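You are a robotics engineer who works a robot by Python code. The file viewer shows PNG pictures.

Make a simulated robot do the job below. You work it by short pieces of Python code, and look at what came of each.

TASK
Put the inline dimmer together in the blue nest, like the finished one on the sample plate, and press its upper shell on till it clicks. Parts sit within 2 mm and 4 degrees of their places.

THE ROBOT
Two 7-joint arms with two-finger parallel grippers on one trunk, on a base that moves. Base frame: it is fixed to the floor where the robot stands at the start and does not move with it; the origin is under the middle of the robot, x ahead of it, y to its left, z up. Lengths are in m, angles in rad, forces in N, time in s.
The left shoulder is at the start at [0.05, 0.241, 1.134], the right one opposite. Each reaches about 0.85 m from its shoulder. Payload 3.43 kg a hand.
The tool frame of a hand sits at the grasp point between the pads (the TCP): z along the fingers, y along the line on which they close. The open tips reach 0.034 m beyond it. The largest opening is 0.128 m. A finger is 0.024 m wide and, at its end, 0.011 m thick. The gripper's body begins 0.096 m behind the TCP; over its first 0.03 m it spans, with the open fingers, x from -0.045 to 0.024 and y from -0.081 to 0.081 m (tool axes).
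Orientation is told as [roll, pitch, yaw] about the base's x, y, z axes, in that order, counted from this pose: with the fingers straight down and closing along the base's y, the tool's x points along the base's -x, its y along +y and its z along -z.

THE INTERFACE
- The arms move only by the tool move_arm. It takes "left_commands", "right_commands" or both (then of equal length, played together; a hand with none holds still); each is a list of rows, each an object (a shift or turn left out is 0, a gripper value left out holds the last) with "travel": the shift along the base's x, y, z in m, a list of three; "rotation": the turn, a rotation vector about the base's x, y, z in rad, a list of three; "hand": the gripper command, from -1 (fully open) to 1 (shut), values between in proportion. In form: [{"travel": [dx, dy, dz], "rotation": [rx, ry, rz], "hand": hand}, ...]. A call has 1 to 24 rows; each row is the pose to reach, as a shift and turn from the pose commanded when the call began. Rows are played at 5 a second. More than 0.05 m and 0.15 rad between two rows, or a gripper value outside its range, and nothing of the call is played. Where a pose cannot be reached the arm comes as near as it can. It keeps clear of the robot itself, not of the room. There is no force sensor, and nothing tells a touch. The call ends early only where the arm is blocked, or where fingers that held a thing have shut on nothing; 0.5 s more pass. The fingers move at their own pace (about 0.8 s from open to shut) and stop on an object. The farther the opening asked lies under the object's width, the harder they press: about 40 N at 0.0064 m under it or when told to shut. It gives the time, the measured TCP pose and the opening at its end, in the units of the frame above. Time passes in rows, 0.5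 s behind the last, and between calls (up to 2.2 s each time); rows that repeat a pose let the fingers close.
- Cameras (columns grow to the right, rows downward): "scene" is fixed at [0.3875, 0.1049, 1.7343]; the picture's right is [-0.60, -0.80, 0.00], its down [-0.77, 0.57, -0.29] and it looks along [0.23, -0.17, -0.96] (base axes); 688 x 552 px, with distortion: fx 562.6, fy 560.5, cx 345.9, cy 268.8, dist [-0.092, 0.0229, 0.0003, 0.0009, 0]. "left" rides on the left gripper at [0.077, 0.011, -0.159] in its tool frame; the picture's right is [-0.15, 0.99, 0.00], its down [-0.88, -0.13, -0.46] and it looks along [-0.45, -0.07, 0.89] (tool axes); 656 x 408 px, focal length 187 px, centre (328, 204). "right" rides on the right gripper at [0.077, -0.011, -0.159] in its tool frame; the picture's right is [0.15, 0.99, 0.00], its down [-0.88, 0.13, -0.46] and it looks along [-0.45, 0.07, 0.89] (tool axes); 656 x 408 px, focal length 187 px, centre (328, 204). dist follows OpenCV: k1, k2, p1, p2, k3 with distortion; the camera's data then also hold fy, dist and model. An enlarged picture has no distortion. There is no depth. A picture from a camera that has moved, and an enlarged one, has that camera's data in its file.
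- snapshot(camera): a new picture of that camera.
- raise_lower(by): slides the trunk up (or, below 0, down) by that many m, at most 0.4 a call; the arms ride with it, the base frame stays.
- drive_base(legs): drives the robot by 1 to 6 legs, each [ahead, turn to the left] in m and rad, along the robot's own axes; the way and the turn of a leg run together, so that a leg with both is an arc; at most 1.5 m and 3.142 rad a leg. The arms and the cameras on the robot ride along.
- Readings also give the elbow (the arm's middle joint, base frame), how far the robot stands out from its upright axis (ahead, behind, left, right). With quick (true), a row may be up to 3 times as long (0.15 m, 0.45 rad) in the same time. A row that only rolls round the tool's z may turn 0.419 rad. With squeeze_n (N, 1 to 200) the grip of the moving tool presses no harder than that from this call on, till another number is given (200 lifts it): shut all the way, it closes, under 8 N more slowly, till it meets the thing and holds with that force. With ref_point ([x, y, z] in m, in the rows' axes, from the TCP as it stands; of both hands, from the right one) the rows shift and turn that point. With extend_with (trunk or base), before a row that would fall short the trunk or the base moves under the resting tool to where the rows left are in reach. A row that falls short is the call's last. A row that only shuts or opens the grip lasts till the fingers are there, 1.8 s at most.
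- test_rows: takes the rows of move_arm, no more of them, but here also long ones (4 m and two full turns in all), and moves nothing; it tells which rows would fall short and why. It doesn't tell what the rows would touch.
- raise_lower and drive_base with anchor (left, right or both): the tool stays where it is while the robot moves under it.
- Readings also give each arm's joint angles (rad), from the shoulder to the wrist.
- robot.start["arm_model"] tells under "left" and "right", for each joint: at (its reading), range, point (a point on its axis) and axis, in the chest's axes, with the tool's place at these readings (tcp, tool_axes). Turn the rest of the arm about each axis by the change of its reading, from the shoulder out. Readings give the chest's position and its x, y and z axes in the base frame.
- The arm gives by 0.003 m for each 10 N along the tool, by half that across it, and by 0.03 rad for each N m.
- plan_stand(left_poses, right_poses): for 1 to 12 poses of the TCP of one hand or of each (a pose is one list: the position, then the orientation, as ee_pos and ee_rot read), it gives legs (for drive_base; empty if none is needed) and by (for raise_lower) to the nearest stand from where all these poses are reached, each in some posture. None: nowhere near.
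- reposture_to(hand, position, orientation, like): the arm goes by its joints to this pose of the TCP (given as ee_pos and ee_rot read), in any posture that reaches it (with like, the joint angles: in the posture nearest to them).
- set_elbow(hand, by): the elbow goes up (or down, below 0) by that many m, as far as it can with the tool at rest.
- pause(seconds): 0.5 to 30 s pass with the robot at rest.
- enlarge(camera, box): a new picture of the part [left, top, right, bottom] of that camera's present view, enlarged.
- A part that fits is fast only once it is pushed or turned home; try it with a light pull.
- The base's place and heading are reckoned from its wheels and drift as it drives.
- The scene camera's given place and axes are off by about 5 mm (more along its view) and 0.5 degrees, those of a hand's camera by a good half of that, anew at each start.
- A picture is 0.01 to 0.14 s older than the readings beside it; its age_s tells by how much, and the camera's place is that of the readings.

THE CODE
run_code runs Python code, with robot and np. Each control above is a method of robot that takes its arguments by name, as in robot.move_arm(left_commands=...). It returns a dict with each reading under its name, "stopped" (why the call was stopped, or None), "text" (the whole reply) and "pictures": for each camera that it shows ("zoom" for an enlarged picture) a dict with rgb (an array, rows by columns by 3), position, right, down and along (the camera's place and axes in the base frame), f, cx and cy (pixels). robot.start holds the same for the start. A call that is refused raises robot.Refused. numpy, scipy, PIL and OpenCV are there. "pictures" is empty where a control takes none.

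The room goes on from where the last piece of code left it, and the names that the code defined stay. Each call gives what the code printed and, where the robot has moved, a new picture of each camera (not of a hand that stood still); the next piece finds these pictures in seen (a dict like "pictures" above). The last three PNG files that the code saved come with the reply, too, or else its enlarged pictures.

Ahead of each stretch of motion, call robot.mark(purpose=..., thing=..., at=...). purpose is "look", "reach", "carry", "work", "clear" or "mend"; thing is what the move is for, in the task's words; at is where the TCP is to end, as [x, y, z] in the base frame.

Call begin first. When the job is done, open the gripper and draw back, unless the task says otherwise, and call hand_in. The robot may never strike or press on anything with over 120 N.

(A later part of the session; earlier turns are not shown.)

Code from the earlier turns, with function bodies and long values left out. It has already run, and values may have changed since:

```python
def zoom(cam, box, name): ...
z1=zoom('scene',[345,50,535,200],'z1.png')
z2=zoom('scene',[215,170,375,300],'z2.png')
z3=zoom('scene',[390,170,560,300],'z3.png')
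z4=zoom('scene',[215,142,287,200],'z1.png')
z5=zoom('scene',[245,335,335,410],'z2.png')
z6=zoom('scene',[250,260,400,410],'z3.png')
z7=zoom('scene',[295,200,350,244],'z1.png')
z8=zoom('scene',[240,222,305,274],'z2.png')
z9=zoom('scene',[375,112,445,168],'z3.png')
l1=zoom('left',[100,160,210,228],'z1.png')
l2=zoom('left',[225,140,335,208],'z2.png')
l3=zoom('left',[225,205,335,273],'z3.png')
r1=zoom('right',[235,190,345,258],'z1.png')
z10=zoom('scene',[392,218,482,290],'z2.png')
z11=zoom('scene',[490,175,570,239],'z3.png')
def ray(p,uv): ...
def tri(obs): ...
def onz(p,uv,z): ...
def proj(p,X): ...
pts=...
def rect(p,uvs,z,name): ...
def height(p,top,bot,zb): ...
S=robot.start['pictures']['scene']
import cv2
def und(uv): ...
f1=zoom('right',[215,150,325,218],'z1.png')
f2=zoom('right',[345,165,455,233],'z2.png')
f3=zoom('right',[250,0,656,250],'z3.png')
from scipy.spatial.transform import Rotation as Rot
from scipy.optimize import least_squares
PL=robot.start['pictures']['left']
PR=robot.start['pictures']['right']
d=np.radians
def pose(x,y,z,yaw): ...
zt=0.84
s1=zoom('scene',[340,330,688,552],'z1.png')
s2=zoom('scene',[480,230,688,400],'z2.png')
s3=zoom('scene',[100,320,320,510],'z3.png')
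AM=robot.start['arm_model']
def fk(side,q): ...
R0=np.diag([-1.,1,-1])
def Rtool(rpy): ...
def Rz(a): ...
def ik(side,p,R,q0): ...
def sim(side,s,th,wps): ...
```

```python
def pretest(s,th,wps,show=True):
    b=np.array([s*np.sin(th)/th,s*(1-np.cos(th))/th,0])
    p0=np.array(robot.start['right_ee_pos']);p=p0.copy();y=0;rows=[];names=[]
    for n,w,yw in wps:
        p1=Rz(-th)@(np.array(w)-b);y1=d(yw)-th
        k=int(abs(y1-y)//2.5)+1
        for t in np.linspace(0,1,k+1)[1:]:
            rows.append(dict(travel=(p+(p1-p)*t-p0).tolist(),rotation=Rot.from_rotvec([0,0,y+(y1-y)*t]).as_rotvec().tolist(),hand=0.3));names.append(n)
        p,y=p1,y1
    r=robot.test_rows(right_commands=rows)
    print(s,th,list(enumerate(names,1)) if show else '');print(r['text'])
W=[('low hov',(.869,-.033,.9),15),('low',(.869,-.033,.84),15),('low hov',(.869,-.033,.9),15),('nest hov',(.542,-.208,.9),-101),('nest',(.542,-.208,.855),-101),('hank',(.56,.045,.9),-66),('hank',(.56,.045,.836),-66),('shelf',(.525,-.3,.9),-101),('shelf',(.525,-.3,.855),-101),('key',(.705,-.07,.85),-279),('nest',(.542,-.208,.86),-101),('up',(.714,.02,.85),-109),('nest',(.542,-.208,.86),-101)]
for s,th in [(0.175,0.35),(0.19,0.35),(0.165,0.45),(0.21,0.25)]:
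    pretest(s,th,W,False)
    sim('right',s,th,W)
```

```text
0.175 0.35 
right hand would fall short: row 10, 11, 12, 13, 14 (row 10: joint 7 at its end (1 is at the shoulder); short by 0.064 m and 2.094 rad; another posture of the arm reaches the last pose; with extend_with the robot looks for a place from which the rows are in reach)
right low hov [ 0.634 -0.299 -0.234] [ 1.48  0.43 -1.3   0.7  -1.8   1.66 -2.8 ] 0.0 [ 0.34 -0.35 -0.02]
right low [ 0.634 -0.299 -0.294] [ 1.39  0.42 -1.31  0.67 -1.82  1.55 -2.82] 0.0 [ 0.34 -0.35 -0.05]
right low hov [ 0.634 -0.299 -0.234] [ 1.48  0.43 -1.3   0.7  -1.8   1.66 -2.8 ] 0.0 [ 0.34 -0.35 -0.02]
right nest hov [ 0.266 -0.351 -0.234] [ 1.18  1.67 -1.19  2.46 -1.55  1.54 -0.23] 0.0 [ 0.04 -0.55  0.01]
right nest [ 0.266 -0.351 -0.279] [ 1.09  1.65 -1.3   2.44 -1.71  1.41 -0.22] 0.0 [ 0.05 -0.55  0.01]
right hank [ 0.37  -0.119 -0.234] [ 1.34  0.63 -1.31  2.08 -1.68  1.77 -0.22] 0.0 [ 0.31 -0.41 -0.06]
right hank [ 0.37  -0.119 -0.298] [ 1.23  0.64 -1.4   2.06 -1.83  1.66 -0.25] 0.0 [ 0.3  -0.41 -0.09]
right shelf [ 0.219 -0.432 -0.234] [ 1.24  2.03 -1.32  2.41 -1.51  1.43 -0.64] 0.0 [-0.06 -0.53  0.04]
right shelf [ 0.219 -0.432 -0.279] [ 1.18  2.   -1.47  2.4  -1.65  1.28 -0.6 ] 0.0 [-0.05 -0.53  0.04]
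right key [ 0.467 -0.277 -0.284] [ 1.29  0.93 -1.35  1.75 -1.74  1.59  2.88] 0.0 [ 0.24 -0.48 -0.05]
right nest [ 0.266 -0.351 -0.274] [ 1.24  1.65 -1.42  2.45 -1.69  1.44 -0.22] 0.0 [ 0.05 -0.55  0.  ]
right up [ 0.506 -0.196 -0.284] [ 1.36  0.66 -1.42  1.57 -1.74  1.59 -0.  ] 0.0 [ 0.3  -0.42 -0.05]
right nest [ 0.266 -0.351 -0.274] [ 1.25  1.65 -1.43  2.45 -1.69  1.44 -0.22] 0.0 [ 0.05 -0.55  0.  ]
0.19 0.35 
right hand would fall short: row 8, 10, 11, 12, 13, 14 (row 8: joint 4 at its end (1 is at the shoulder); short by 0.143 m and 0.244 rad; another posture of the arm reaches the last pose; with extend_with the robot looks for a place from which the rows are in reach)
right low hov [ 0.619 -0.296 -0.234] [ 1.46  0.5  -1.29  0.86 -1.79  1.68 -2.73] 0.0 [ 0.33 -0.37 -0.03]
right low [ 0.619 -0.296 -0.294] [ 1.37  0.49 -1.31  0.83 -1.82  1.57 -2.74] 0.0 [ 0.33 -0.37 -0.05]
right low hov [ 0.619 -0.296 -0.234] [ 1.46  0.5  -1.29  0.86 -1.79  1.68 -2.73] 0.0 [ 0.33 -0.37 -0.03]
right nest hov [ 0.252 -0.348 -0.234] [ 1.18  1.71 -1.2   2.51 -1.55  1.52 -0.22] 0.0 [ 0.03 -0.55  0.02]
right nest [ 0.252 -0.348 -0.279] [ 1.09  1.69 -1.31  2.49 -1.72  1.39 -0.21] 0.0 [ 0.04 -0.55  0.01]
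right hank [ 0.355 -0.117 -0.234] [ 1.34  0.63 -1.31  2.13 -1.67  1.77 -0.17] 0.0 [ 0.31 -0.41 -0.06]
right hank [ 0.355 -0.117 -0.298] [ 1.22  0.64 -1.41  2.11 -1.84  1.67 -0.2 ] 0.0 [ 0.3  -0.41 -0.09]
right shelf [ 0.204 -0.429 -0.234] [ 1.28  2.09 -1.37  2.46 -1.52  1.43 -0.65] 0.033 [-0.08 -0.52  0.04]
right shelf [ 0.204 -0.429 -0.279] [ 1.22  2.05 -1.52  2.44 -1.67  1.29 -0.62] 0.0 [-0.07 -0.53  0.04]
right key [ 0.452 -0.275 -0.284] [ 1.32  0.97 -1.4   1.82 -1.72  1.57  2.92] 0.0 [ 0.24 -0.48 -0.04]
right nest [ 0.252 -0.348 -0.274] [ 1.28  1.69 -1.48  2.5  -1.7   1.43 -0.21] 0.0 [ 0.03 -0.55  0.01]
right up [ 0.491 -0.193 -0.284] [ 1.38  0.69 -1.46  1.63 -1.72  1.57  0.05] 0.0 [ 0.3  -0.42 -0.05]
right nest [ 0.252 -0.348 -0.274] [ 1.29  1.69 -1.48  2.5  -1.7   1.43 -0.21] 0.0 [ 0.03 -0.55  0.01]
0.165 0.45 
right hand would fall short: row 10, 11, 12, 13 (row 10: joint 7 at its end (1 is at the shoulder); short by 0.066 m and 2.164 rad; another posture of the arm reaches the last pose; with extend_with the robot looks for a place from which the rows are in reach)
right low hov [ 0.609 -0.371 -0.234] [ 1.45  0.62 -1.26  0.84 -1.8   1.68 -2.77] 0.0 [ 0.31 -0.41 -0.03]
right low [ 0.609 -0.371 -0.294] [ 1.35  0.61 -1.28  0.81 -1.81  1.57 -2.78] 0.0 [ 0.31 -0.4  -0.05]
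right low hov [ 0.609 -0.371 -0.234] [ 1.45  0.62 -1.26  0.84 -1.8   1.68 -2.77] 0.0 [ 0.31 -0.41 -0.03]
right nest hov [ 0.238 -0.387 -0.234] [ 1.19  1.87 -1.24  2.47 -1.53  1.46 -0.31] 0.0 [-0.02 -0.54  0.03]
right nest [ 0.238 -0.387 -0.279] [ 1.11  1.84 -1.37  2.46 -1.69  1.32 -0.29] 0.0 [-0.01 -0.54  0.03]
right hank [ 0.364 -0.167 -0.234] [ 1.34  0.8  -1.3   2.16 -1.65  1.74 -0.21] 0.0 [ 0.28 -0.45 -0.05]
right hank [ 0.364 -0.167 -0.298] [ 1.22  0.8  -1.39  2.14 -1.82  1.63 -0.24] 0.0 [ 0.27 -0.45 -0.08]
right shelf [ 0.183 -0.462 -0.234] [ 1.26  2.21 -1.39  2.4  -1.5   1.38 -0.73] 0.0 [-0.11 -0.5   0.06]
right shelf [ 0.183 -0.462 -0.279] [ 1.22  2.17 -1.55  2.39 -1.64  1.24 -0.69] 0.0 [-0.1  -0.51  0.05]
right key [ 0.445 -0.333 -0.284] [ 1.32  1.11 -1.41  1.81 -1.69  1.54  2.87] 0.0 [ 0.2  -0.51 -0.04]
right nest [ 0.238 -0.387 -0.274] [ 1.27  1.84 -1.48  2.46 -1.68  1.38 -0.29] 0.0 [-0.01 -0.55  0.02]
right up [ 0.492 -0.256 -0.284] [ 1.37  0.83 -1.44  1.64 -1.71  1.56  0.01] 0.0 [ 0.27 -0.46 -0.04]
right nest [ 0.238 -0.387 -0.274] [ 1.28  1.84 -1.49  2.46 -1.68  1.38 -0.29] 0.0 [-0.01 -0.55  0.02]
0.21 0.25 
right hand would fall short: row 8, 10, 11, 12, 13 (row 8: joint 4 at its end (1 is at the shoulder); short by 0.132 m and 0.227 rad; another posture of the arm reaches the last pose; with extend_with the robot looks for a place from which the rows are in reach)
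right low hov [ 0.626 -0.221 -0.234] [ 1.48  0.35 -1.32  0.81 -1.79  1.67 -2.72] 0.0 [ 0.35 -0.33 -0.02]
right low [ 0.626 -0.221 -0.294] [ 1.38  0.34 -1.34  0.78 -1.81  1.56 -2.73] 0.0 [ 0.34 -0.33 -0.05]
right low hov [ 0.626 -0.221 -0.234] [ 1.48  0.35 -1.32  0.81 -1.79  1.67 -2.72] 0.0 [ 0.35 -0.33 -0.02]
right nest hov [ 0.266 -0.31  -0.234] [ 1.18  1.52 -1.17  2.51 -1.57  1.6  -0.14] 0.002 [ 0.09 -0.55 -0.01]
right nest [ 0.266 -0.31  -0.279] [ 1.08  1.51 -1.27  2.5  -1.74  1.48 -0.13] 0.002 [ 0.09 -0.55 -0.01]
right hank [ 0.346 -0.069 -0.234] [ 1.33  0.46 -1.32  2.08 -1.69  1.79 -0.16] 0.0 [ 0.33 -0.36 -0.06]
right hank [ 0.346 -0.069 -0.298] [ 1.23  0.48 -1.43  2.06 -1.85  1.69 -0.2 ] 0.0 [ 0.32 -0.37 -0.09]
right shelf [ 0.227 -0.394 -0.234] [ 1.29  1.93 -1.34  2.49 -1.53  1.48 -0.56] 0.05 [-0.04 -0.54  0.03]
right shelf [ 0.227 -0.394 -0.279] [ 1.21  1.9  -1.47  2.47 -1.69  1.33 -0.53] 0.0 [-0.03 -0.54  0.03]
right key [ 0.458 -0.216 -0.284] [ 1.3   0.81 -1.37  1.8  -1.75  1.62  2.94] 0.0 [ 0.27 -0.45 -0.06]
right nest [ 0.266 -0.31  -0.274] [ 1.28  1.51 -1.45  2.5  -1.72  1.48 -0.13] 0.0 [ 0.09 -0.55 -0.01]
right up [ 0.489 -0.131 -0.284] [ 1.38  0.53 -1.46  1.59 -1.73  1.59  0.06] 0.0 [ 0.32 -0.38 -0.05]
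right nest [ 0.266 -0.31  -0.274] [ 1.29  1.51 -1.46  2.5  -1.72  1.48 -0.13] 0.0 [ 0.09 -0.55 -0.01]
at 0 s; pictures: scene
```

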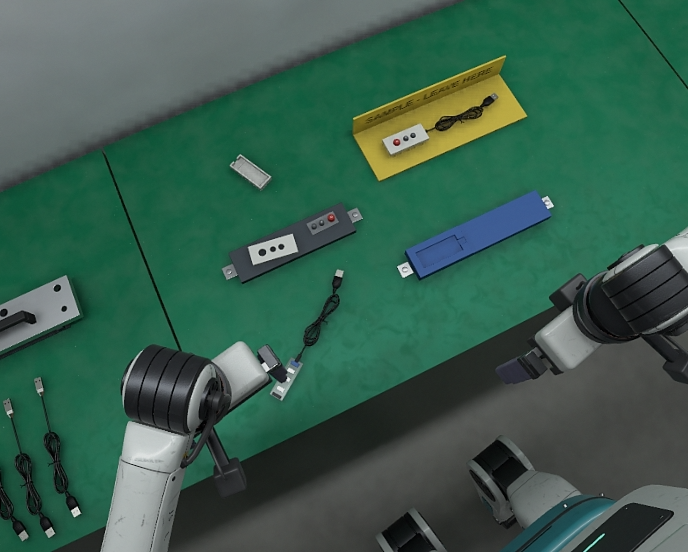

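```python
def pretest(s,th,wps):
    b=np.array([s*np.sin(th)/th,s*(1-np.cos(th))/th,0])
    p0=np.array(robot.start['right_ee_pos']);p=p0.copy();y=0;rows=[]
    for n,w,yw in wps:
        p1=Rz(-th)@(np.array(w)-b);y1=d(yw)-th
        k=int(abs(y1-y)//2.5)+1
        for t in np.linspace(0,1,k+1)[1:]:
            rows.append(dict(travel=(p+(p1-p)*t-p0).tolist(),rotation=[0,0,float(y+(y1-y)*t)],hand=0.3))
        p,y=p1,y1
    try: print(s,th,robot.test_rows(right_commands=rows)['text'])
    except robot.Refused as e: print('ref',e)
for s,th in [(0.15,0.4),(0.16,0.4),(0.17,0.4),(0.16,0.37),(0.16,0.43),(0.14,0.4)]:
    pretest(s,th,W)
```

```text
0.15 0.4 every row is in reach
0.16 0.4 every row is in reach
0.17 0.4 every row is in reach
0.16 0.37 every row is in reach
0.16 0.43 every row is in reach
0.14 0.4 right hand would fall short: row 2 (row 2: joint 7 at its end (1 is at the shoulder); short by 0.01 m and 0.0 rad; another posture of the arm reaches the last pose; with extend_with the robot looks for a place from which the rows are in reach)
at 0 s; pictures: scene
```

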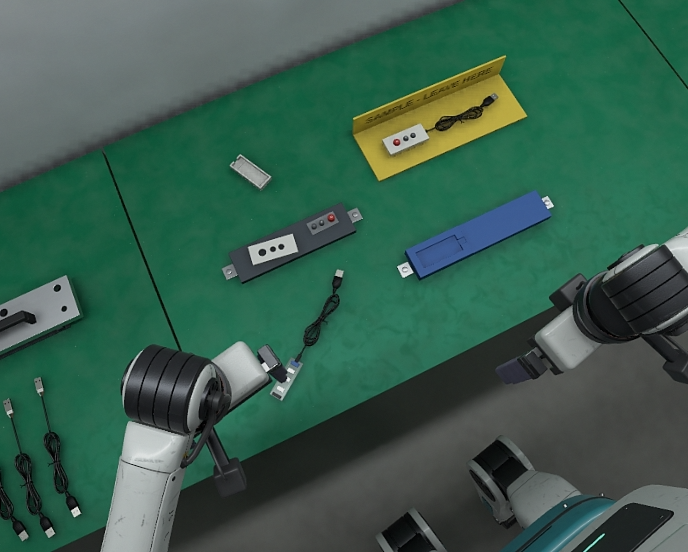

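```python
robot.mark(purpose='reach',thing='lower shell',at=[0.869,-0.033,0.84])
r=robot.drive_base(legs=[[0.163,0.4]])
print(r['text'])
last=r
```

```text
time_s: 1.9
left_ee_pos: [0.5447, 0.4105, 1.0436]
left_ee_rot: [-0.001, 0.0, 0.407]
left_grip_width: 0.1278
left_joint angles: [1.789, 0.621, -1.436, 1.47, -1.414, 1.848, -2.26]
left_elbow: [0.2811, 0.5261, 1.1937]
right_ee_pos: [0.5308, 0.0066, 1.0543]
right_ee_rot: [0.0, 0.0, 0.406]
right_grip_width: 0.1282
right_joint angles: [1.618, 0.737, -1.047, 2.135, -1.22, 2.011, -1.655]
right_elbow: [0.5976, -0.2532, 1.1514]
trunk travel left (down, up): [-0.305, 0.096]
robot x, y, heading: [0.1578, 0.0323, 0.405]
stands out: [0.553, 0.28, 0.472, 0.506]
chest position: [0.1585, 0.0322, 1.1347]
chest axes: [[0.9186, 0.3951, -0.0002], [-0.3951, 0.9186, -0.0001], [0.0002, 0.0002, 1.0]]
at 2 s; pictures: scene, right, left
```

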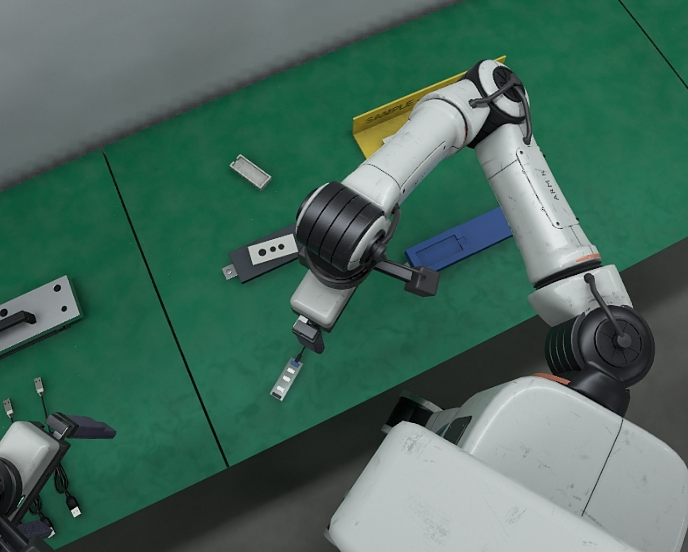

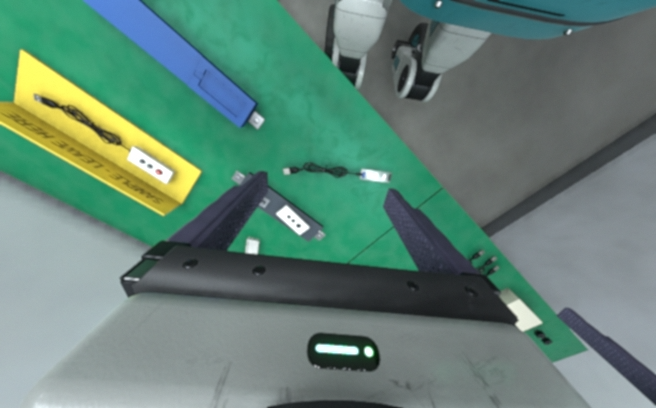

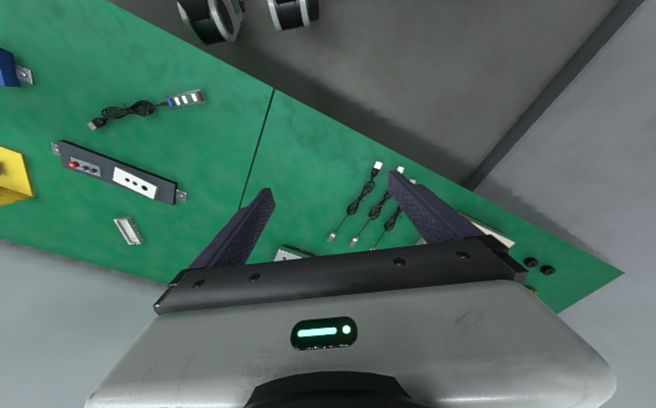

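```python
seen1=dict(seen); st1=last
l4=zoom('left',[82,65,212,146],'z1.png')
l5=zoom('left',[45,130,155,198],'z2.png')
l6=zoom('left',[90,180,200,248],'z3.png')
```

```text
at 2 s; pictures: z1.png, z2.png, z3.png
```

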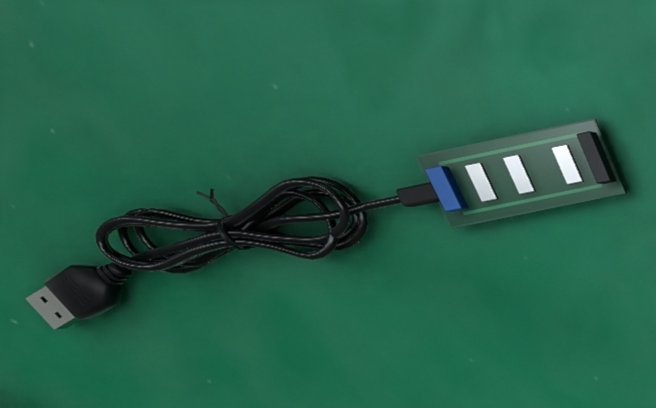

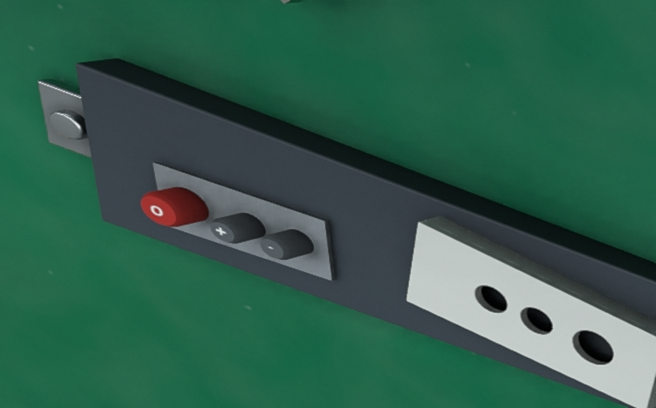

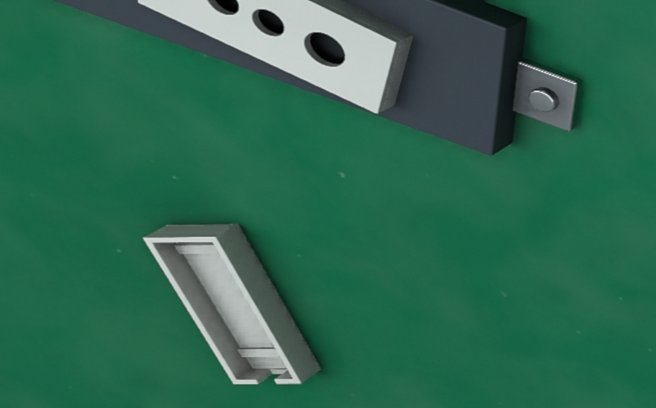

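```python
r2=zoom('right',[165,55,285,135],'z1.png')
r3=zoom('right',[278,138,398,212],'z2.png')
r4=zoom('right',[225,165,335,258],'z3.png')
```

```text
at 2 s; pictures: z1.png, z2.png, z3.png
```

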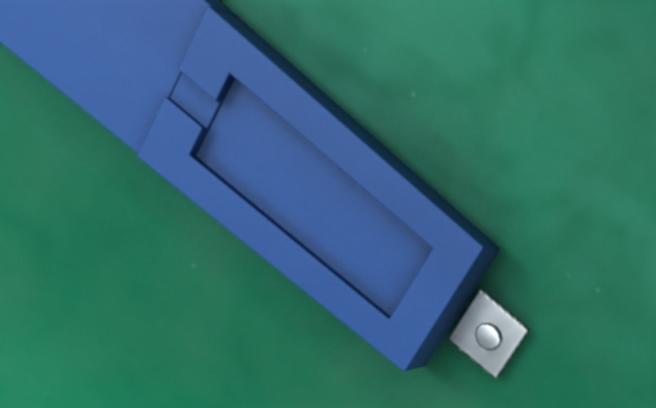

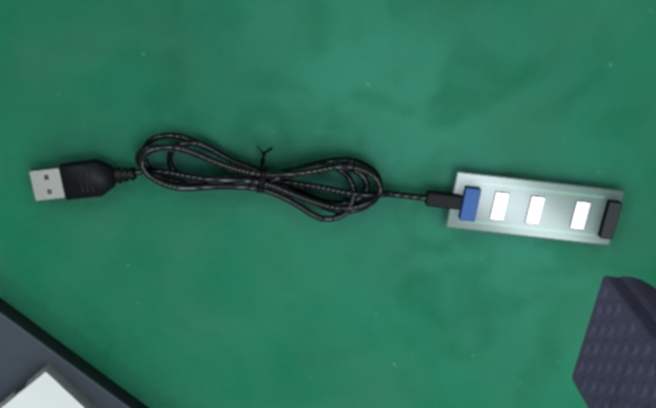

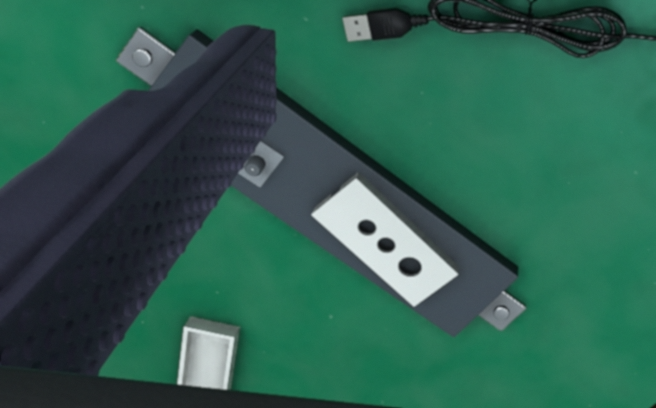

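```python
z12=zoom('scene',[245,340,335,412],'z1.png')
l7=zoom('left',[145,82,210,122],'z2.png')
l8=zoom('left',[0,40,80,95],'z3.png')
```

```text
at 2 s; pictures: z1.png, z2.png, z3.png
```

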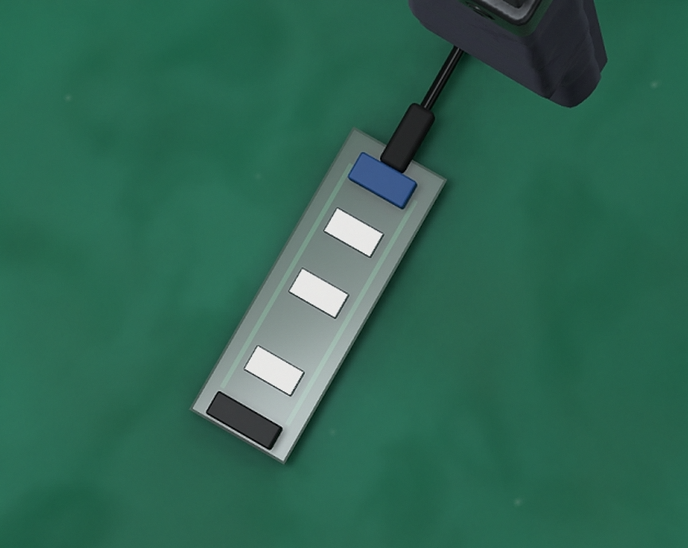

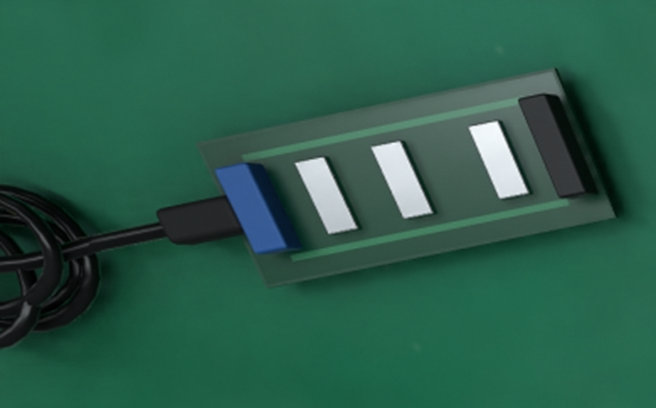

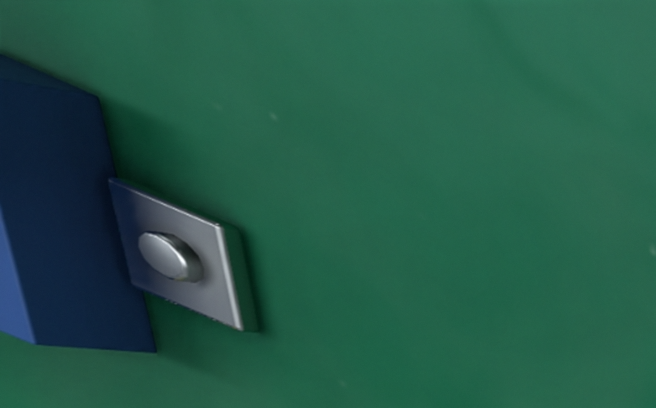

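```python
VIEW={}
def reg(p,cam,st,stand,tag=None):
    p['cam']=cam;p['stand']=stand
    if cam!='scene':
        p['tp']=np.array(st[cam+'_ee_pos']);p['tR']=Rtool(st[cam+'_ee_rot']);p['tag']=tag or (cam,st['time_s'])
    return p
for p in (z1,z2,z3,z4,z5,z6,z7,z8,z9,z10,z11,z12,s1,s2,s3): reg(p,'scene',None,0)
for p in (l1,l2,l3): reg(p,'left',robot.start,0)
for p in (r1,f1,f2): reg(p,'right',robot.start,0)
for p in (l4,l5,l6,l7,l8): reg(p,'left',st1,1)
for p in (r2,r3,r4): reg(p,'right',st1,1)
def camR(p): return np.array([p['right'],p['down'],p['along']]).T
for p in (r1,r2,l1,l4): print(p['tR'].T@(p['position']-p['tp']), (p['tR'].T@camR(p)).T.ravel())
OBS={k:list(v) for k,v in pts.items()}
def add(k,*o): OBS.setdefault(k,[]).extend(o)
add('nest screw',(r2,(488,335)),(l8,(163,255)))
add('nest top near-left',(r2,(483,246)))
add('nest top far-left',(r2,(405,370)),(l8,(35,344)))
add('nest bot near-left',(r2,(499,249)),(l8,(99,97)))
add('nest bot far-left',(r2,(424,367)),(l8,(156,352)),(z10,(96,271)),(l1,(511,266)))
add('pocket NL',(r2,(433,247)));add('pocket FL',(r2,(390,319)));add('pocket FR',(r2,(190,154)));add('pocket NR',(r2,(230,72)))
add('board c1',(l7,(611,219)),(r3,(609,245)),(z12,(191,408)))
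add('board c2',(l7,(555,68)),(r3,(624,190)),(z12,(286,463)))
add('board c3',(l7,(197,145)),(r3,(456,171)),(z12,(447,180)))
add('board c4',(l7,(268,288)),(r3,(446,228)),(z12,(355,128)))
add('tray screw',(l6,(541,99)),(r4,(501,312)))
add('tray screw2',(l5,(65,125)),(r4,(143,57)),(z2,(596,188)))
add('up NL',(l6,(397,42)),(r4,(458,274)));add('up FL',(l6,(378,113)),(r4,(415,307)));add('up FR',(l5,(407,300)),(r4,(311,215)))
add('up NR',(l5,(418,222)),(r4,(356,178)),(z8,(613,311)))
add('up NLb',(l6,(413,36)),(z8,(146,468)),(l3,(383,213)))
add('up NRb',(l5,(439,216)),(z8,(618,326)))
add('tray NL',(l6,(506,27)),(r4,(518,276)));add('tray FL',(l6,(493,155)),(r4,(455,336)))
add('tray NR',(l5,(77,64)),(z2,(602,255)));add('tray FR',(l5,(103,220)),(z2,(541,138)))
add('low a',(z4,(436,437)),(l6,(216,237)),(r4,(238,336)))
add('low b',(z4,(144,222)),(l6,(300,384)))
add('low c',(z4,(244,116)),(l6,(234,384)))
add('low d',(z4,(533,330)),(l6,(143,238)),(r4,(184,326)))
add('low ab',(z4,(443,461)),(l6,(238,224)),(r4,(241,326)))
add('low db',(z4,(540,353)),(l6,(166,225)),(r4,(189,316)))
add('key NR',(z7,(547,277)),(l5,(153,163)));add('key NL',(z7,(221,437)),(l5,(327,221)),(r4,(283,158)));add('key FL',(z7,(145,297)),(l5,(332,280)),(r4,(259,187)))
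add('key red',(z7,(452,210)),(l5,(156,209)));add('key plus',(z7,(332,271)),(l5,(221,231)));add('key minus',(z7,(238,317)),(l5,(271,247)))
add('blue a',(z12,(361,152)),(l7,(252,253)),(r3,(459,219)));add('blue b',(z12,(417,185)),(l7,(215,168)),(r3,(465,186)))
add('sw1',(z12,(353.5,232)),(l7,(326,195.5)),(r3,(500,206)),(l2,(405,173.5)))
add('sw2',(z12,(318.5,293)),(l7,(402,179.5)),(r3,(535.5,210.5)),(l2,(438.5,152)))
add('sw3',(z12,(274,370)),(l7,(499,160)),(r3,(581,215.5)),(l2,(481,124)))
add('tie',(z6,(331,216)),(l4,(222,235)),(r3,(262,181)))
add('plug a',(z6,(388,33)),(l4,(54,329)),(r3,(36,201)));add('plug b',(z6,(412,40)),(l4,(25,298)),(r3,(29,171)))
NOMC={c:(p['tR'].T@(p['position']-p['tp']),p['tR'].T@camR(p)) for c,p in (('right',r2),('left',l4))}
FING=[(f1,(315,132),1,-1,0.1282),(f1,(318,254),-1,-1,0.1282),(f2,(256,143),1,1,0.1282),(f2,(225,249),-1,1,0.1282)]
def corr(p,C):
    c=C[p['cam']];R=camR(p);pos=p['position']+R@c[:3];R=R@Rot.from_rotvec(c[3:]).as_matrix()
    if p['cam']!='scene':
        e=C['pose'].get(p['tag'])
        if e is not None:
            Re=Rot.from_rotvec(e[3:]).as_matrix();pos=p['tp']+Re@(pos-p['tp'])+e[:3];R=Re@R
        if p['stand']==0:
            b=C['base'];pos=Rz(b[2])@pos+[b[0],b[1],0];R=Rz(b[2])@R
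    q=dict(p);q.update(position=pos,right=R[:,0],down=R[:,1],along=R[:,2]);return q
def toolcam(p,C):
    t,R=NOMC[p['cam']];c=C[p['cam']];pos=t+R@c[:3];R=R@Rot.from_rotvec(c[3:]).as_matrix()
    q=dict(p);q.update(position=pos,right=R[:,0],down=R[:,1],along=R[:,2]);return q
SAMEZ=[['nest top near-left','nest top far-left','pocket NL','pocket FL','pocket FR','pocket NR'],['nest bot near-left','nest bot far-left','low ab','low db'],['low a','low b','low c','low d'],['up NL','up FL','up FR','up NR'],['tray NL','tray FL','tray NR','tray FR','up NLb','up NRb'],['nest screw','tray screw','tray screw2']]
def bundle(verbose=True):
    names=[k for k in OBS if len(OBS[k])>1]
    pics={id(p):p for k in names for p,_ in OBS[k]}
    tags=sorted({p['tag'] for p in pics.values() if p['cam']!='scene'})
    X0=np.array([tri(OBS[k])[0] for k in names]);n0=22+6*len(tags)
    def unpack(x): return dict(scene=x[:6],left=x[6:12],right=x[12:18],base=x[18:21],hw=x[21],pose={t:x[22+6*i:28+6*i] for i,t in enumerate(tags)}),dict(zip(names,x[n0:].reshape(-1,3)))
    def f(x):
        C,X=unpack(x);cp={i:corr(p,C) for i,p in pics.items()};res=[]
        for k in names:
            for p,uv in OBS[k]: res.append((proj(cp[id(p)],X[k])-uv)/1.0)
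        for p,uv,sx,sy,w in FING: res.append((proj(toolcam(p,C),[sx*(0.011+C['hw']),sy*w/2,0.034])-uv)/3)
        res+=[C['scene']/[.004,.004,.008,.007,.007,.007],C['left']/[.002,.002,.004,.004,.004,.004],C['right']/[.002,.002,.004,.004,.004,.004],C['base']/[.004,.004,.008],[C['hw']/.002]]
        for t in tags: res.append(C['pose'][t]/[.0003,.0003,.0003,.001,.001,.001])
        for g in SAMEZ:
            zz=np.array([X[k][2] for k in g]);res.append((zz-zz.mean())/0.0002)
        return np.concatenate(res)
    s=least_squares(f,np.r_[np.zeros(n0),X0.ravel()],x_scale=1e-3,loss='soft_l1',f_scale=2.0)
    C,X=unpack(s.x);sd=np.sqrt(np.diag(np.linalg.inv(s.jac.T@s.jac)));Cs,Xs=unpack(sd)
    print('rms',np.sqrt(np.mean(s.fun**2)))
    for k in ('scene','left','right','base','hw'): print(k,np.round(C[k]*1000,2),np.round(Cs[k]*1000,2))
    print('fing',[np.round(proj(toolcam(p,C),[sx*(0.011+C['hw']),sy*w/2,0.034])-uv,1) for p,uv,sx,sy,w in FING])
    if verbose:
        for k in names: print(k,X[k],(Xs[k]*1000).round(1),[round(float(np.linalg.norm(proj(corr(p,C),X[k])-uv)),1) for p,uv in OBS[k]])
    return C,X
C,X=bundle()
```

```text
[ 0.0762 -0.0118 -0.1592] [ 0.1457  0.9894 -0.0014 -0.8813  0.1292 -0.4547 -0.4496  0.0674  0.8906]
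[ 0.0749 -0.012  -0.1576] [ 0.1468  0.9892 -0.0025 -0.8802  0.1294 -0.4568 -0.4516  0.0693  0.8896]
[ 0.0771  0.011  -0.1588] [-0.1485  0.989  -0.001  -0.8795 -0.1327 -0.457  -0.4519 -0.0669  0.8895]
[ 0.0766  0.0117 -0.159 ] [-0.1482  0.989  -0.0007 -0.8809 -0.1324 -0.4544 -0.4494 -0.0667  0.8908]
rms 0.7475789809844678
scene [-0.13 -1.59 -3.72  0.46 -3.81 -3.33] [2.36 2.71 2.74 2.98 2.56 2.35]
left [-0.58 -1.06  0.34  1.79  4.63 -0.45] [1.83 1.15 1.15 1.46 1.93 2.25]
right [ 0.27 -5.21  2.63 -0.51  0.39  5.8 ] [0.61 0.51 0.85 2.05 2.48 2.32]
base [-1.96 -3.02  6.07] [1.13 1.25 1.46]
hw 0.27 0.31
fing [array([1.4, 2. ]), array([-1.2, -1.6]), array([ 1.4, -2.6]), array([-1.7,  0.2])]
nest screw [ 0.5556 -0.1432  0.8016] [0.9 1.  2.2] [1.6, 0.7, 0.6, 1.0, 0.4]
nest top near-left [ 0.5257 -0.1522  0.8147] [0.9 1.  2.1] [1.1, 0.6, 0.9, 1.1]
nest top far-left [ 0.5806 -0.1625  0.8148] [1.  1.1 2.1] [1.0, 0.7, 1.3, 0.8, 0.5]
nest bot near-left [ 0.5258 -0.1523  0.7953] [0.9 1.1 2.2] [0.9, 1.0, 0.7, 1.4, 0.4]
pocket NL [ 0.5353 -0.1676  0.8148] [0.9 1.1 2.1] [0.9, 0.9, 0.5, 0.5]
pocket FL [ 0.5662 -0.1734  0.8148] [1.  1.1 2.1] [0.2, 0.8, 0.2, 1.0]
pocket FR [ 0.5519 -0.2497  0.8147] [1.1 1.5 2.2] [0.4, 0.7, 0.3, 0.3]
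pocket NR [ 0.5212 -0.2441  0.8147] [1.  1.4 2.1] [0.3, 0.8, 1.1, 0.7]
board c1 [0.519  0.1671 0.8011] [0.8 1.1 2.1] [1.8, 1.6, 2.5, 0.1, 0.5]
board c2 [0.4973 0.1572 0.8   ] [0.8 1.  2.1] [2.2, 1.6, 1.4, 0.3, 1.2]
board c3 [0.5266 0.0935 0.8001] [0.8 0.8 2.1] [0.5, 1.9, 0.5, 0.9, 0.9]
board c4 [0.5482 0.1034 0.8001] [0.8 0.9 2.1] [0.3, 1.1, 0.8, 2.0, 0.9]
tray screw [0.7347 0.1057 0.8016] [1.5 1.  2.2] [1.5, 0.4, 0.8, 0.7]
up NL [0.7148 0.0659 0.8149] [1.4 0.9 2.1] [0.3, 0.9, 0.6, 0.4]
up FL [0.7478 0.0548 0.8149] [1.5 0.9 2.1] [0.6, 0.5, 0.6, 1.7]
up FR [ 0.7219 -0.0223  0.8149] [1.4 0.8 2.1] [0.4, 0.3, 0.6, 1.2]
tray NL [0.7031 0.0992 0.8067] [1.4 1.  2.1] [2.5, 2.9, 0.7, 0.3]
tray FL [0.7619 0.0883 0.8067] [1.6 1.  2.1] [1.2, 1.1, 1.8, 1.2]
nest bot far-left [ 0.5805 -0.1624  0.7954] [1.  1.1 2.2] [1.2, 0.1, 0.8, 0.3]
tray screw2 [ 0.6901 -0.1353  0.8017] [1.4 1.1 2.2] [0.4, 1.2, 1.0]
up NR [ 0.6889 -0.011   0.815 ] [1.3 0.8 2.1] [0.7, 0.1, 0.4]
up NLb [0.7151 0.0659 0.8069] [1.4 0.9 2.1] [1.4, 1.0, 2.4]
up NRb [ 0.6889 -0.0112  0.8069] [1.3 0.8 2.2] [2.0, 0.7]
tray NR [ 0.6633 -0.1174  0.8067] [1.3 1.  2.2] [0.7, 1.3]
tray FR [ 0.7218 -0.1285  0.8067] [1.5 1.1 2.2] [0.6, 0.9]
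low a [ 0.8327 -0.0268  0.8052] [2.  1.  2.2] [1.0, 0.8, 4.4]
low b [ 0.9062 -0.0063  0.8054] [2.3 1.2 2.2] [0.3, 1.0]
low c [ 0.9141 -0.0352  0.8053] [2.4 1.2 2.2] [0.3, 0.5]
low d [ 0.8406 -0.0554  0.8053] [2.  1.1 2.2] [0.3, 0.5, 0.4]
low ab [ 0.8323 -0.0265  0.7954] [2.  1.  2.2] [0.4, 0.1, 1.6]
low db [ 0.8404 -0.0554  0.7955] [2.  1.1 2.2] [0.8, 0.8, 1.5]
key NR [ 0.6929 -0.1015  0.8087] [1.4 1.  2.2] [0.2, 0.5]
key NL [ 0.7011 -0.0499  0.808 ] [1.4 0.9 2.2] [0.3, 0.4, 2.0]
key FL [ 0.7247 -0.0534  0.8086] [1.5 0.9 2.2] [0.2, 0.5, 1.1]
key red [ 0.7061 -0.0946  0.8179] [1.4 0.9 2.1] [0.5, 1.5]
key plus [ 0.7088 -0.0755  0.8178] [1.4 0.9 2.1] [0.2, 0.5]
key minus [ 0.7111 -0.0608  0.8175] [1.4 0.9 2.1] [0.4, 1.0]
blue a [0.5419 0.1051 0.8055] [0.8 0.9 2.1] [1.1, 0.3, 1.4]
blue b [0.529  0.0992 0.8043] [0.8 0.9 2.1] [1.4, 0.5, 1.6]
sw1 [0.529  0.1167 0.802 ] [0.8 0.9 2.1] [0.4, 0.4, 0.4, 0.6]
sw2 [0.5227 0.1305 0.8021] [0.8 0.9 2.1] [0.2, 0.7, 0.7, 0.7]
sw3 [0.5148 0.1478 0.802 ] [0.8 1.  2.1] [0.4, 0.7, 0.8, 1.0]
tie [0.5698 0.0264 0.8076] [0.9 0.7 2.1] [2.5, 4.1, 0.5]
plug a [ 0.6257 -0.048   0.804 ] [1.1 0.8 2.2] [0.3, 0.7, 0.6]
plug b [ 0.616  -0.0556  0.8038] [1.1 0.8 2.2] [0.6, 0.3, 0.3]
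at 2 s; pictures: none, as the robot has not moved
```

```python
def mount(s):
    a=0.1477*s;b=d(27.1)
    r_=np.array([np.sin(a),np.cos(a),0]);al=np.array([-np.sin(b)*np.cos(a),np.sin(b)*np.sin(a),np.cos(b)])
    return np.array([0.0768,-0.0113*s,-0.159]),np.array([r_,np.cross(al,r_),al]).T
NOMC={'right':mount(1),'left':mount(-1)}
def toolof(p,cam='right'):
    t,R=NOMC[cam];Rt=Rot.from_matrix(camR(p)).as_matrix()@R.T
    return p['position']-Rt@t,Rt
def rpy(R): return Rot.from_matrix(R@R0).as_euler('xyz')
sn=robot.snapshot(camera='right');print(sn['text'],sn.keys())
for p in (r1,seen1['right'],r2,r3,sn['pictures']['right']):
    t,R=toolof(p);print(t,rpy(R))
C,X=bundle(False)
low=np.mean([X['low '+k] for k in 'abcd'],0);print(low,X['low ab'])
from scipy.interpolate import CubicSpline
CMD=dict(p=toolof(r2)[0],yaw=rpy(toolof(r2)[1])[2],w=0.128)
def hval(w): return float(np.clip(1-w/0.064,-1,1))
def mkrows(ctrl,yaw=None,w=None,v=0.042,om=0.14,n=None,yr=(0,1),wr=(0,1)):
    # Bezier curve through control points from the commanded pose, eased at both ends
    P=np.array([CMD['p']]+[np.array(c,float) for c in ctrl]);yaw=CMD['yaw'] if yaw is None else yaw;w=CMD['w'] if w is None else w
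    from scipy.special import comb
    u=np.linspace(0,1,400);m=len(P)-1
    B=sum(np.outer(comb(m,i)*u**i*(1-u)**(m-i),P[i]) for i in range(m+1))
    def ramp(r_): t=np.clip((u-r_[0])/(r_[1]-r_[0]),0,1);return 0.5*t+0.5*t*t*(3-2*t)
    Y=CMD['yaw']+(yaw-CMD['yaw'])*ramp(yr);Wd=CMD['w']+(w-CMD['w'])*ramp(wr)
    cost=np.r_[0,np.cumsum(np.maximum(np.linalg.norm(np.diff(B,axis=0),axis=1)/v,np.abs(np.diff(Y))/om)+1e-9)]
    N=n or int(np.ceil(cost[-1]+2))
    sp=np.array([min(1,(i+1)/3,(N-i)/3) for i in range(N)]);s=np.cumsum(sp)/sp.sum()*cost[-1]
    rows=[]
    for si in s:
        rows.append(dict(travel=[float(np.interp(si,cost,B[:,k])-CMD['p'][k]) for k in range(3)],rotation=[0,0,float(np.interp(si,cost,Y)-CMD['yaw'])],hand=hval(np.interp(si,cost,Wd))))
    return rows
def play(rows,**kw):
    global last
    r=robot.move_arm(right_commands=rows,**kw);last=r
    if r['stopped']: print('STOPPED',r['text'])
    else:
        CMD['p']=CMD['p']+rows[-1]['travel'];CMD['yaw']+=rows[-1]['rotation'][2];CMD['w']=0.064*(1-rows[-1]['hand'])
    print('cmd',CMD['p'],round(CMD['yaw'],4),'read',r['right_ee_pos'],r['right_ee_rot'],r['right_grip_width'],r['right_joint angles'],'chest',r['chest position'])
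    if 'right' in r['pictures']:
        t,R=toolof(r['pictures']['right']);print('by cam',t,rpy(R))
    return r
rows=mkrows([[0.80,-0.03,0.98],[low[0],low[1],0.875]],yaw=d(15.3),w=0.05)
print(len(rows),robot.test_rows(right_commands=rows+[dict(rows[-1],travel=list(np.array(rows[-1]['travel'])-[0,0,0.042]))])['text'])
```

```text
taken dict_keys(['stopped', 'text', 'taken', 'pictures'])
[ 0.3314 -0.1705  1.0541] [ 0.0022  0.0002 -0.0015]
[0.5328 0.0071 1.053 ] [ 0.0027 -0.001   0.4056]
[0.5328 0.0071 1.053 ] [ 0.0027 -0.001   0.4056]
[0.5328 0.0071 1.053 ] [ 0.0027 -0.001   0.4056]
[0.5328 0.0071 1.053 ] [ 0.0027 -0.001   0.4056]
rms 0.7439092398069808
scene [-1.25 -2.07 -2.02  0.77 -4.28 -3.55] [2.38 2.73 2.74 3.   2.58 2.33]
left [-0.71 -0.11  2.08  1.55  4.77 -0.76] [1.83 1.13 1.16 1.46 1.93 2.24]
right [-0.16 -4.02  4.49 -0.56  0.35  5.56] [0.61 0.51 0.86 2.05 2.48 2.31]
base [-1.86 -2.24  6.07] [1.13 1.24 1.46]
hw 0.28 0.31
fing [array([1.7, 1.7]), array([-1., -2.]), array([ 0.9, -1.9]), array([-2.2,  0.9])]
[ 0.8751 -0.0302  0.8045] [ 0.834  -0.0259  0.7945]
12 every row is in reach
at 2 s; pictures: scene
```

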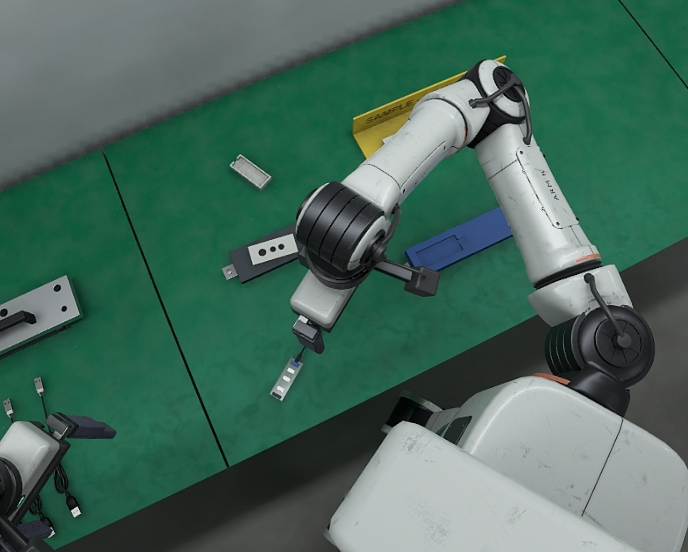

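```python
CMD=dict(p=np.array([0.5312,0.0068,1.054]),yaw=0.406,w=0.128)
robot.mark(purpose='reach',thing='lower shell',at=[0.874,-0.0305,0.834])
r=play(mkrows([[0.80,-0.03,0.98],[0.874,-0.0305,0.866]],yaw=d(15.3),w=0.05))
st2=r
sn=robot.snapshot(camera='right');t,R=toolof(sn['pictures']['right']);print(t,rpy(R))
```

```text
cmd [ 0.874  -0.0305  0.866 ] 0.267 read [0.8734, -0.0327, 0.8647] [0.008, -0.003, 0.269] 0.0489 [1.496, 0.506, -1.511, 0.677, -1.625, 1.529, -2.836] chest [0.1588, 0.0322, 1.1344]
[ 0.8747 -0.031   0.8658] [ 0.0065 -0.0036  0.2717]
at 5 s; pictures: scene, right
```

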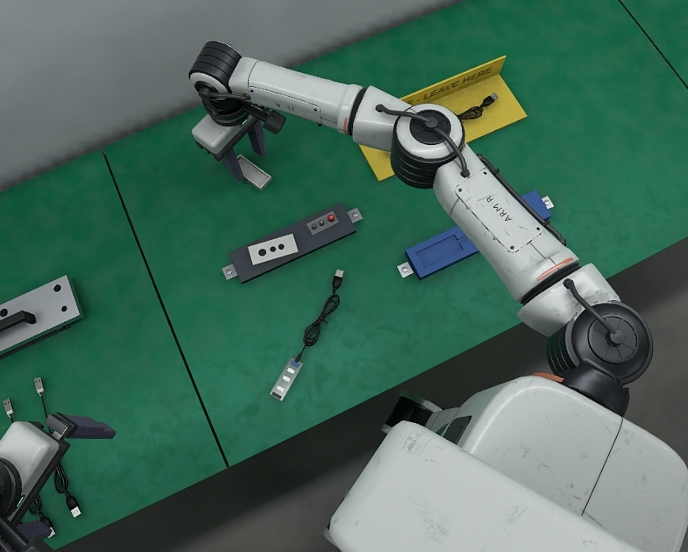

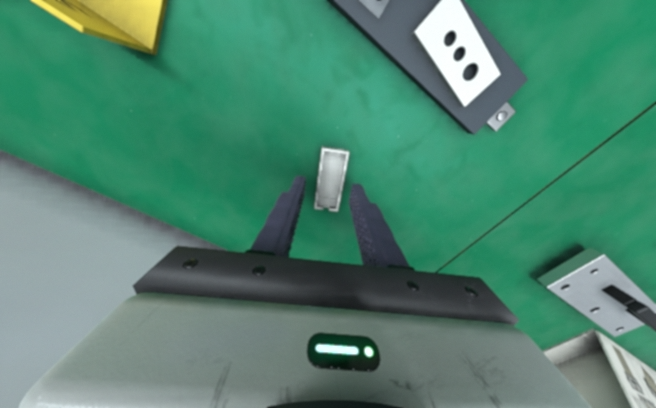

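```python
r5=reg(zoom('right',[268,140,398,221],'z1.png'),'right',st2,1)
r6=reg(zoom('right',[380,0,560,140],'z2.png'),'right',st2,1)
z13=reg(zoom('scene',[195,115,310,207],'z3.png'),'scene',None,0)
print(toolof(r5)[0],rpy(toolof(r5)[1]),toolof(seen['right'])[0])
print(st2.keys(), st2['pictures'].keys())
```

```text
[ 0.8747 -0.031   0.8658] [ 0.0065 -0.0036  0.2717] [ 0.8747 -0.031   0.8658]
dict_keys(['stopped', 'text', 'time_s', 'left_ee_pos', 'left_ee_rot', 'left_grip_width', 'left_joint angles', 'left_elbow', 'right_ee_pos', 'right_ee_rot', 'right_grip_width', 'right_joint angles', 'right_elbow', "right joints allow a turn about the tool's z of", 'trunk travel left (down, up)', 'robot x, y, heading', 'stands out', 'chest position', 'chest axes', 'pictures']) dict_keys([])
at 5 s; pictures: z1.png, z2.png, z3.png
```

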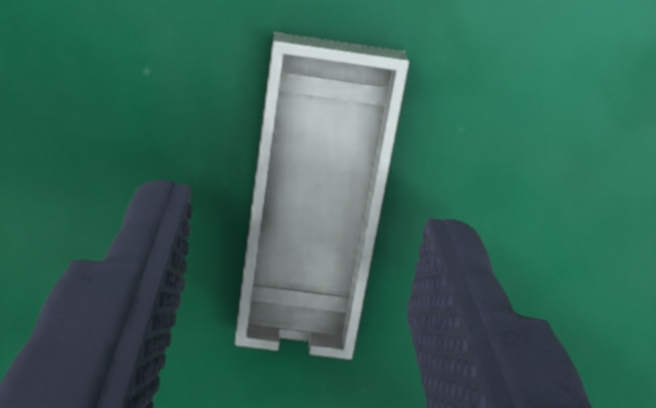

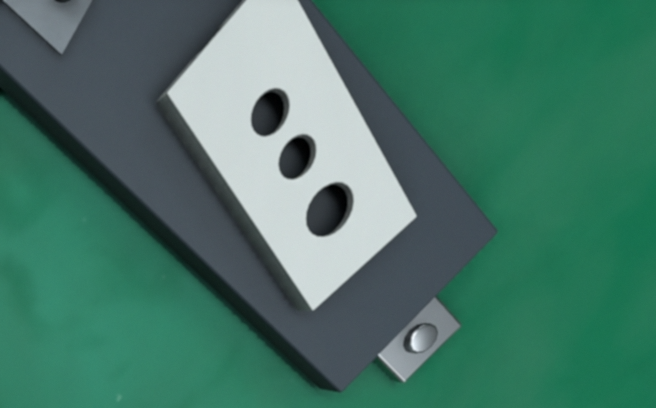

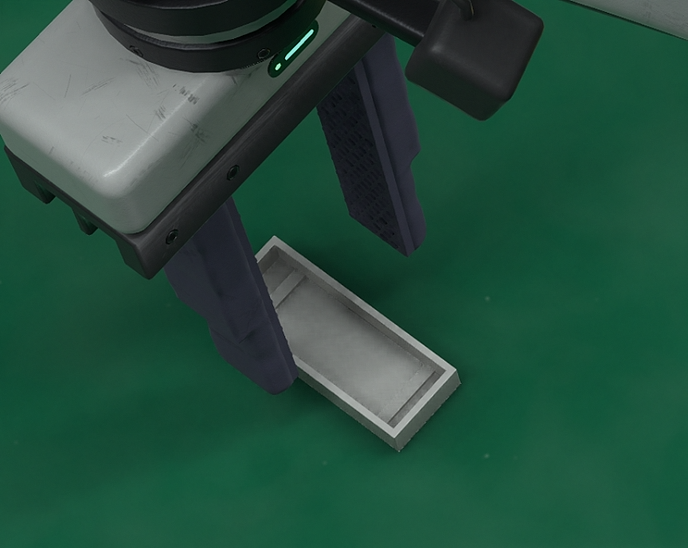

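```python
l9=reg(zoom('left',[65,200,175,268],'z1.png'),'left',st2,1,tag=l4['tag'])
print(toolof(l9,'left')[0],rpy(toolof(l9,'left')[1]),toolof(l4,'left')[0],rpy(toolof(l4,'left')[1]),st2['left_ee_pos'],st2['left_ee_rot'])
```

```text
[0.5446 0.4113 1.0437] [-0.0003  0.0008  0.4066] [0.5446 0.411  1.0435] [-0.0001  0.0012  0.4059] [0.5448, 0.4108, 1.0439] [-0.001, 0.0, 0.407]
at 5 s; pictures: z1.png
```

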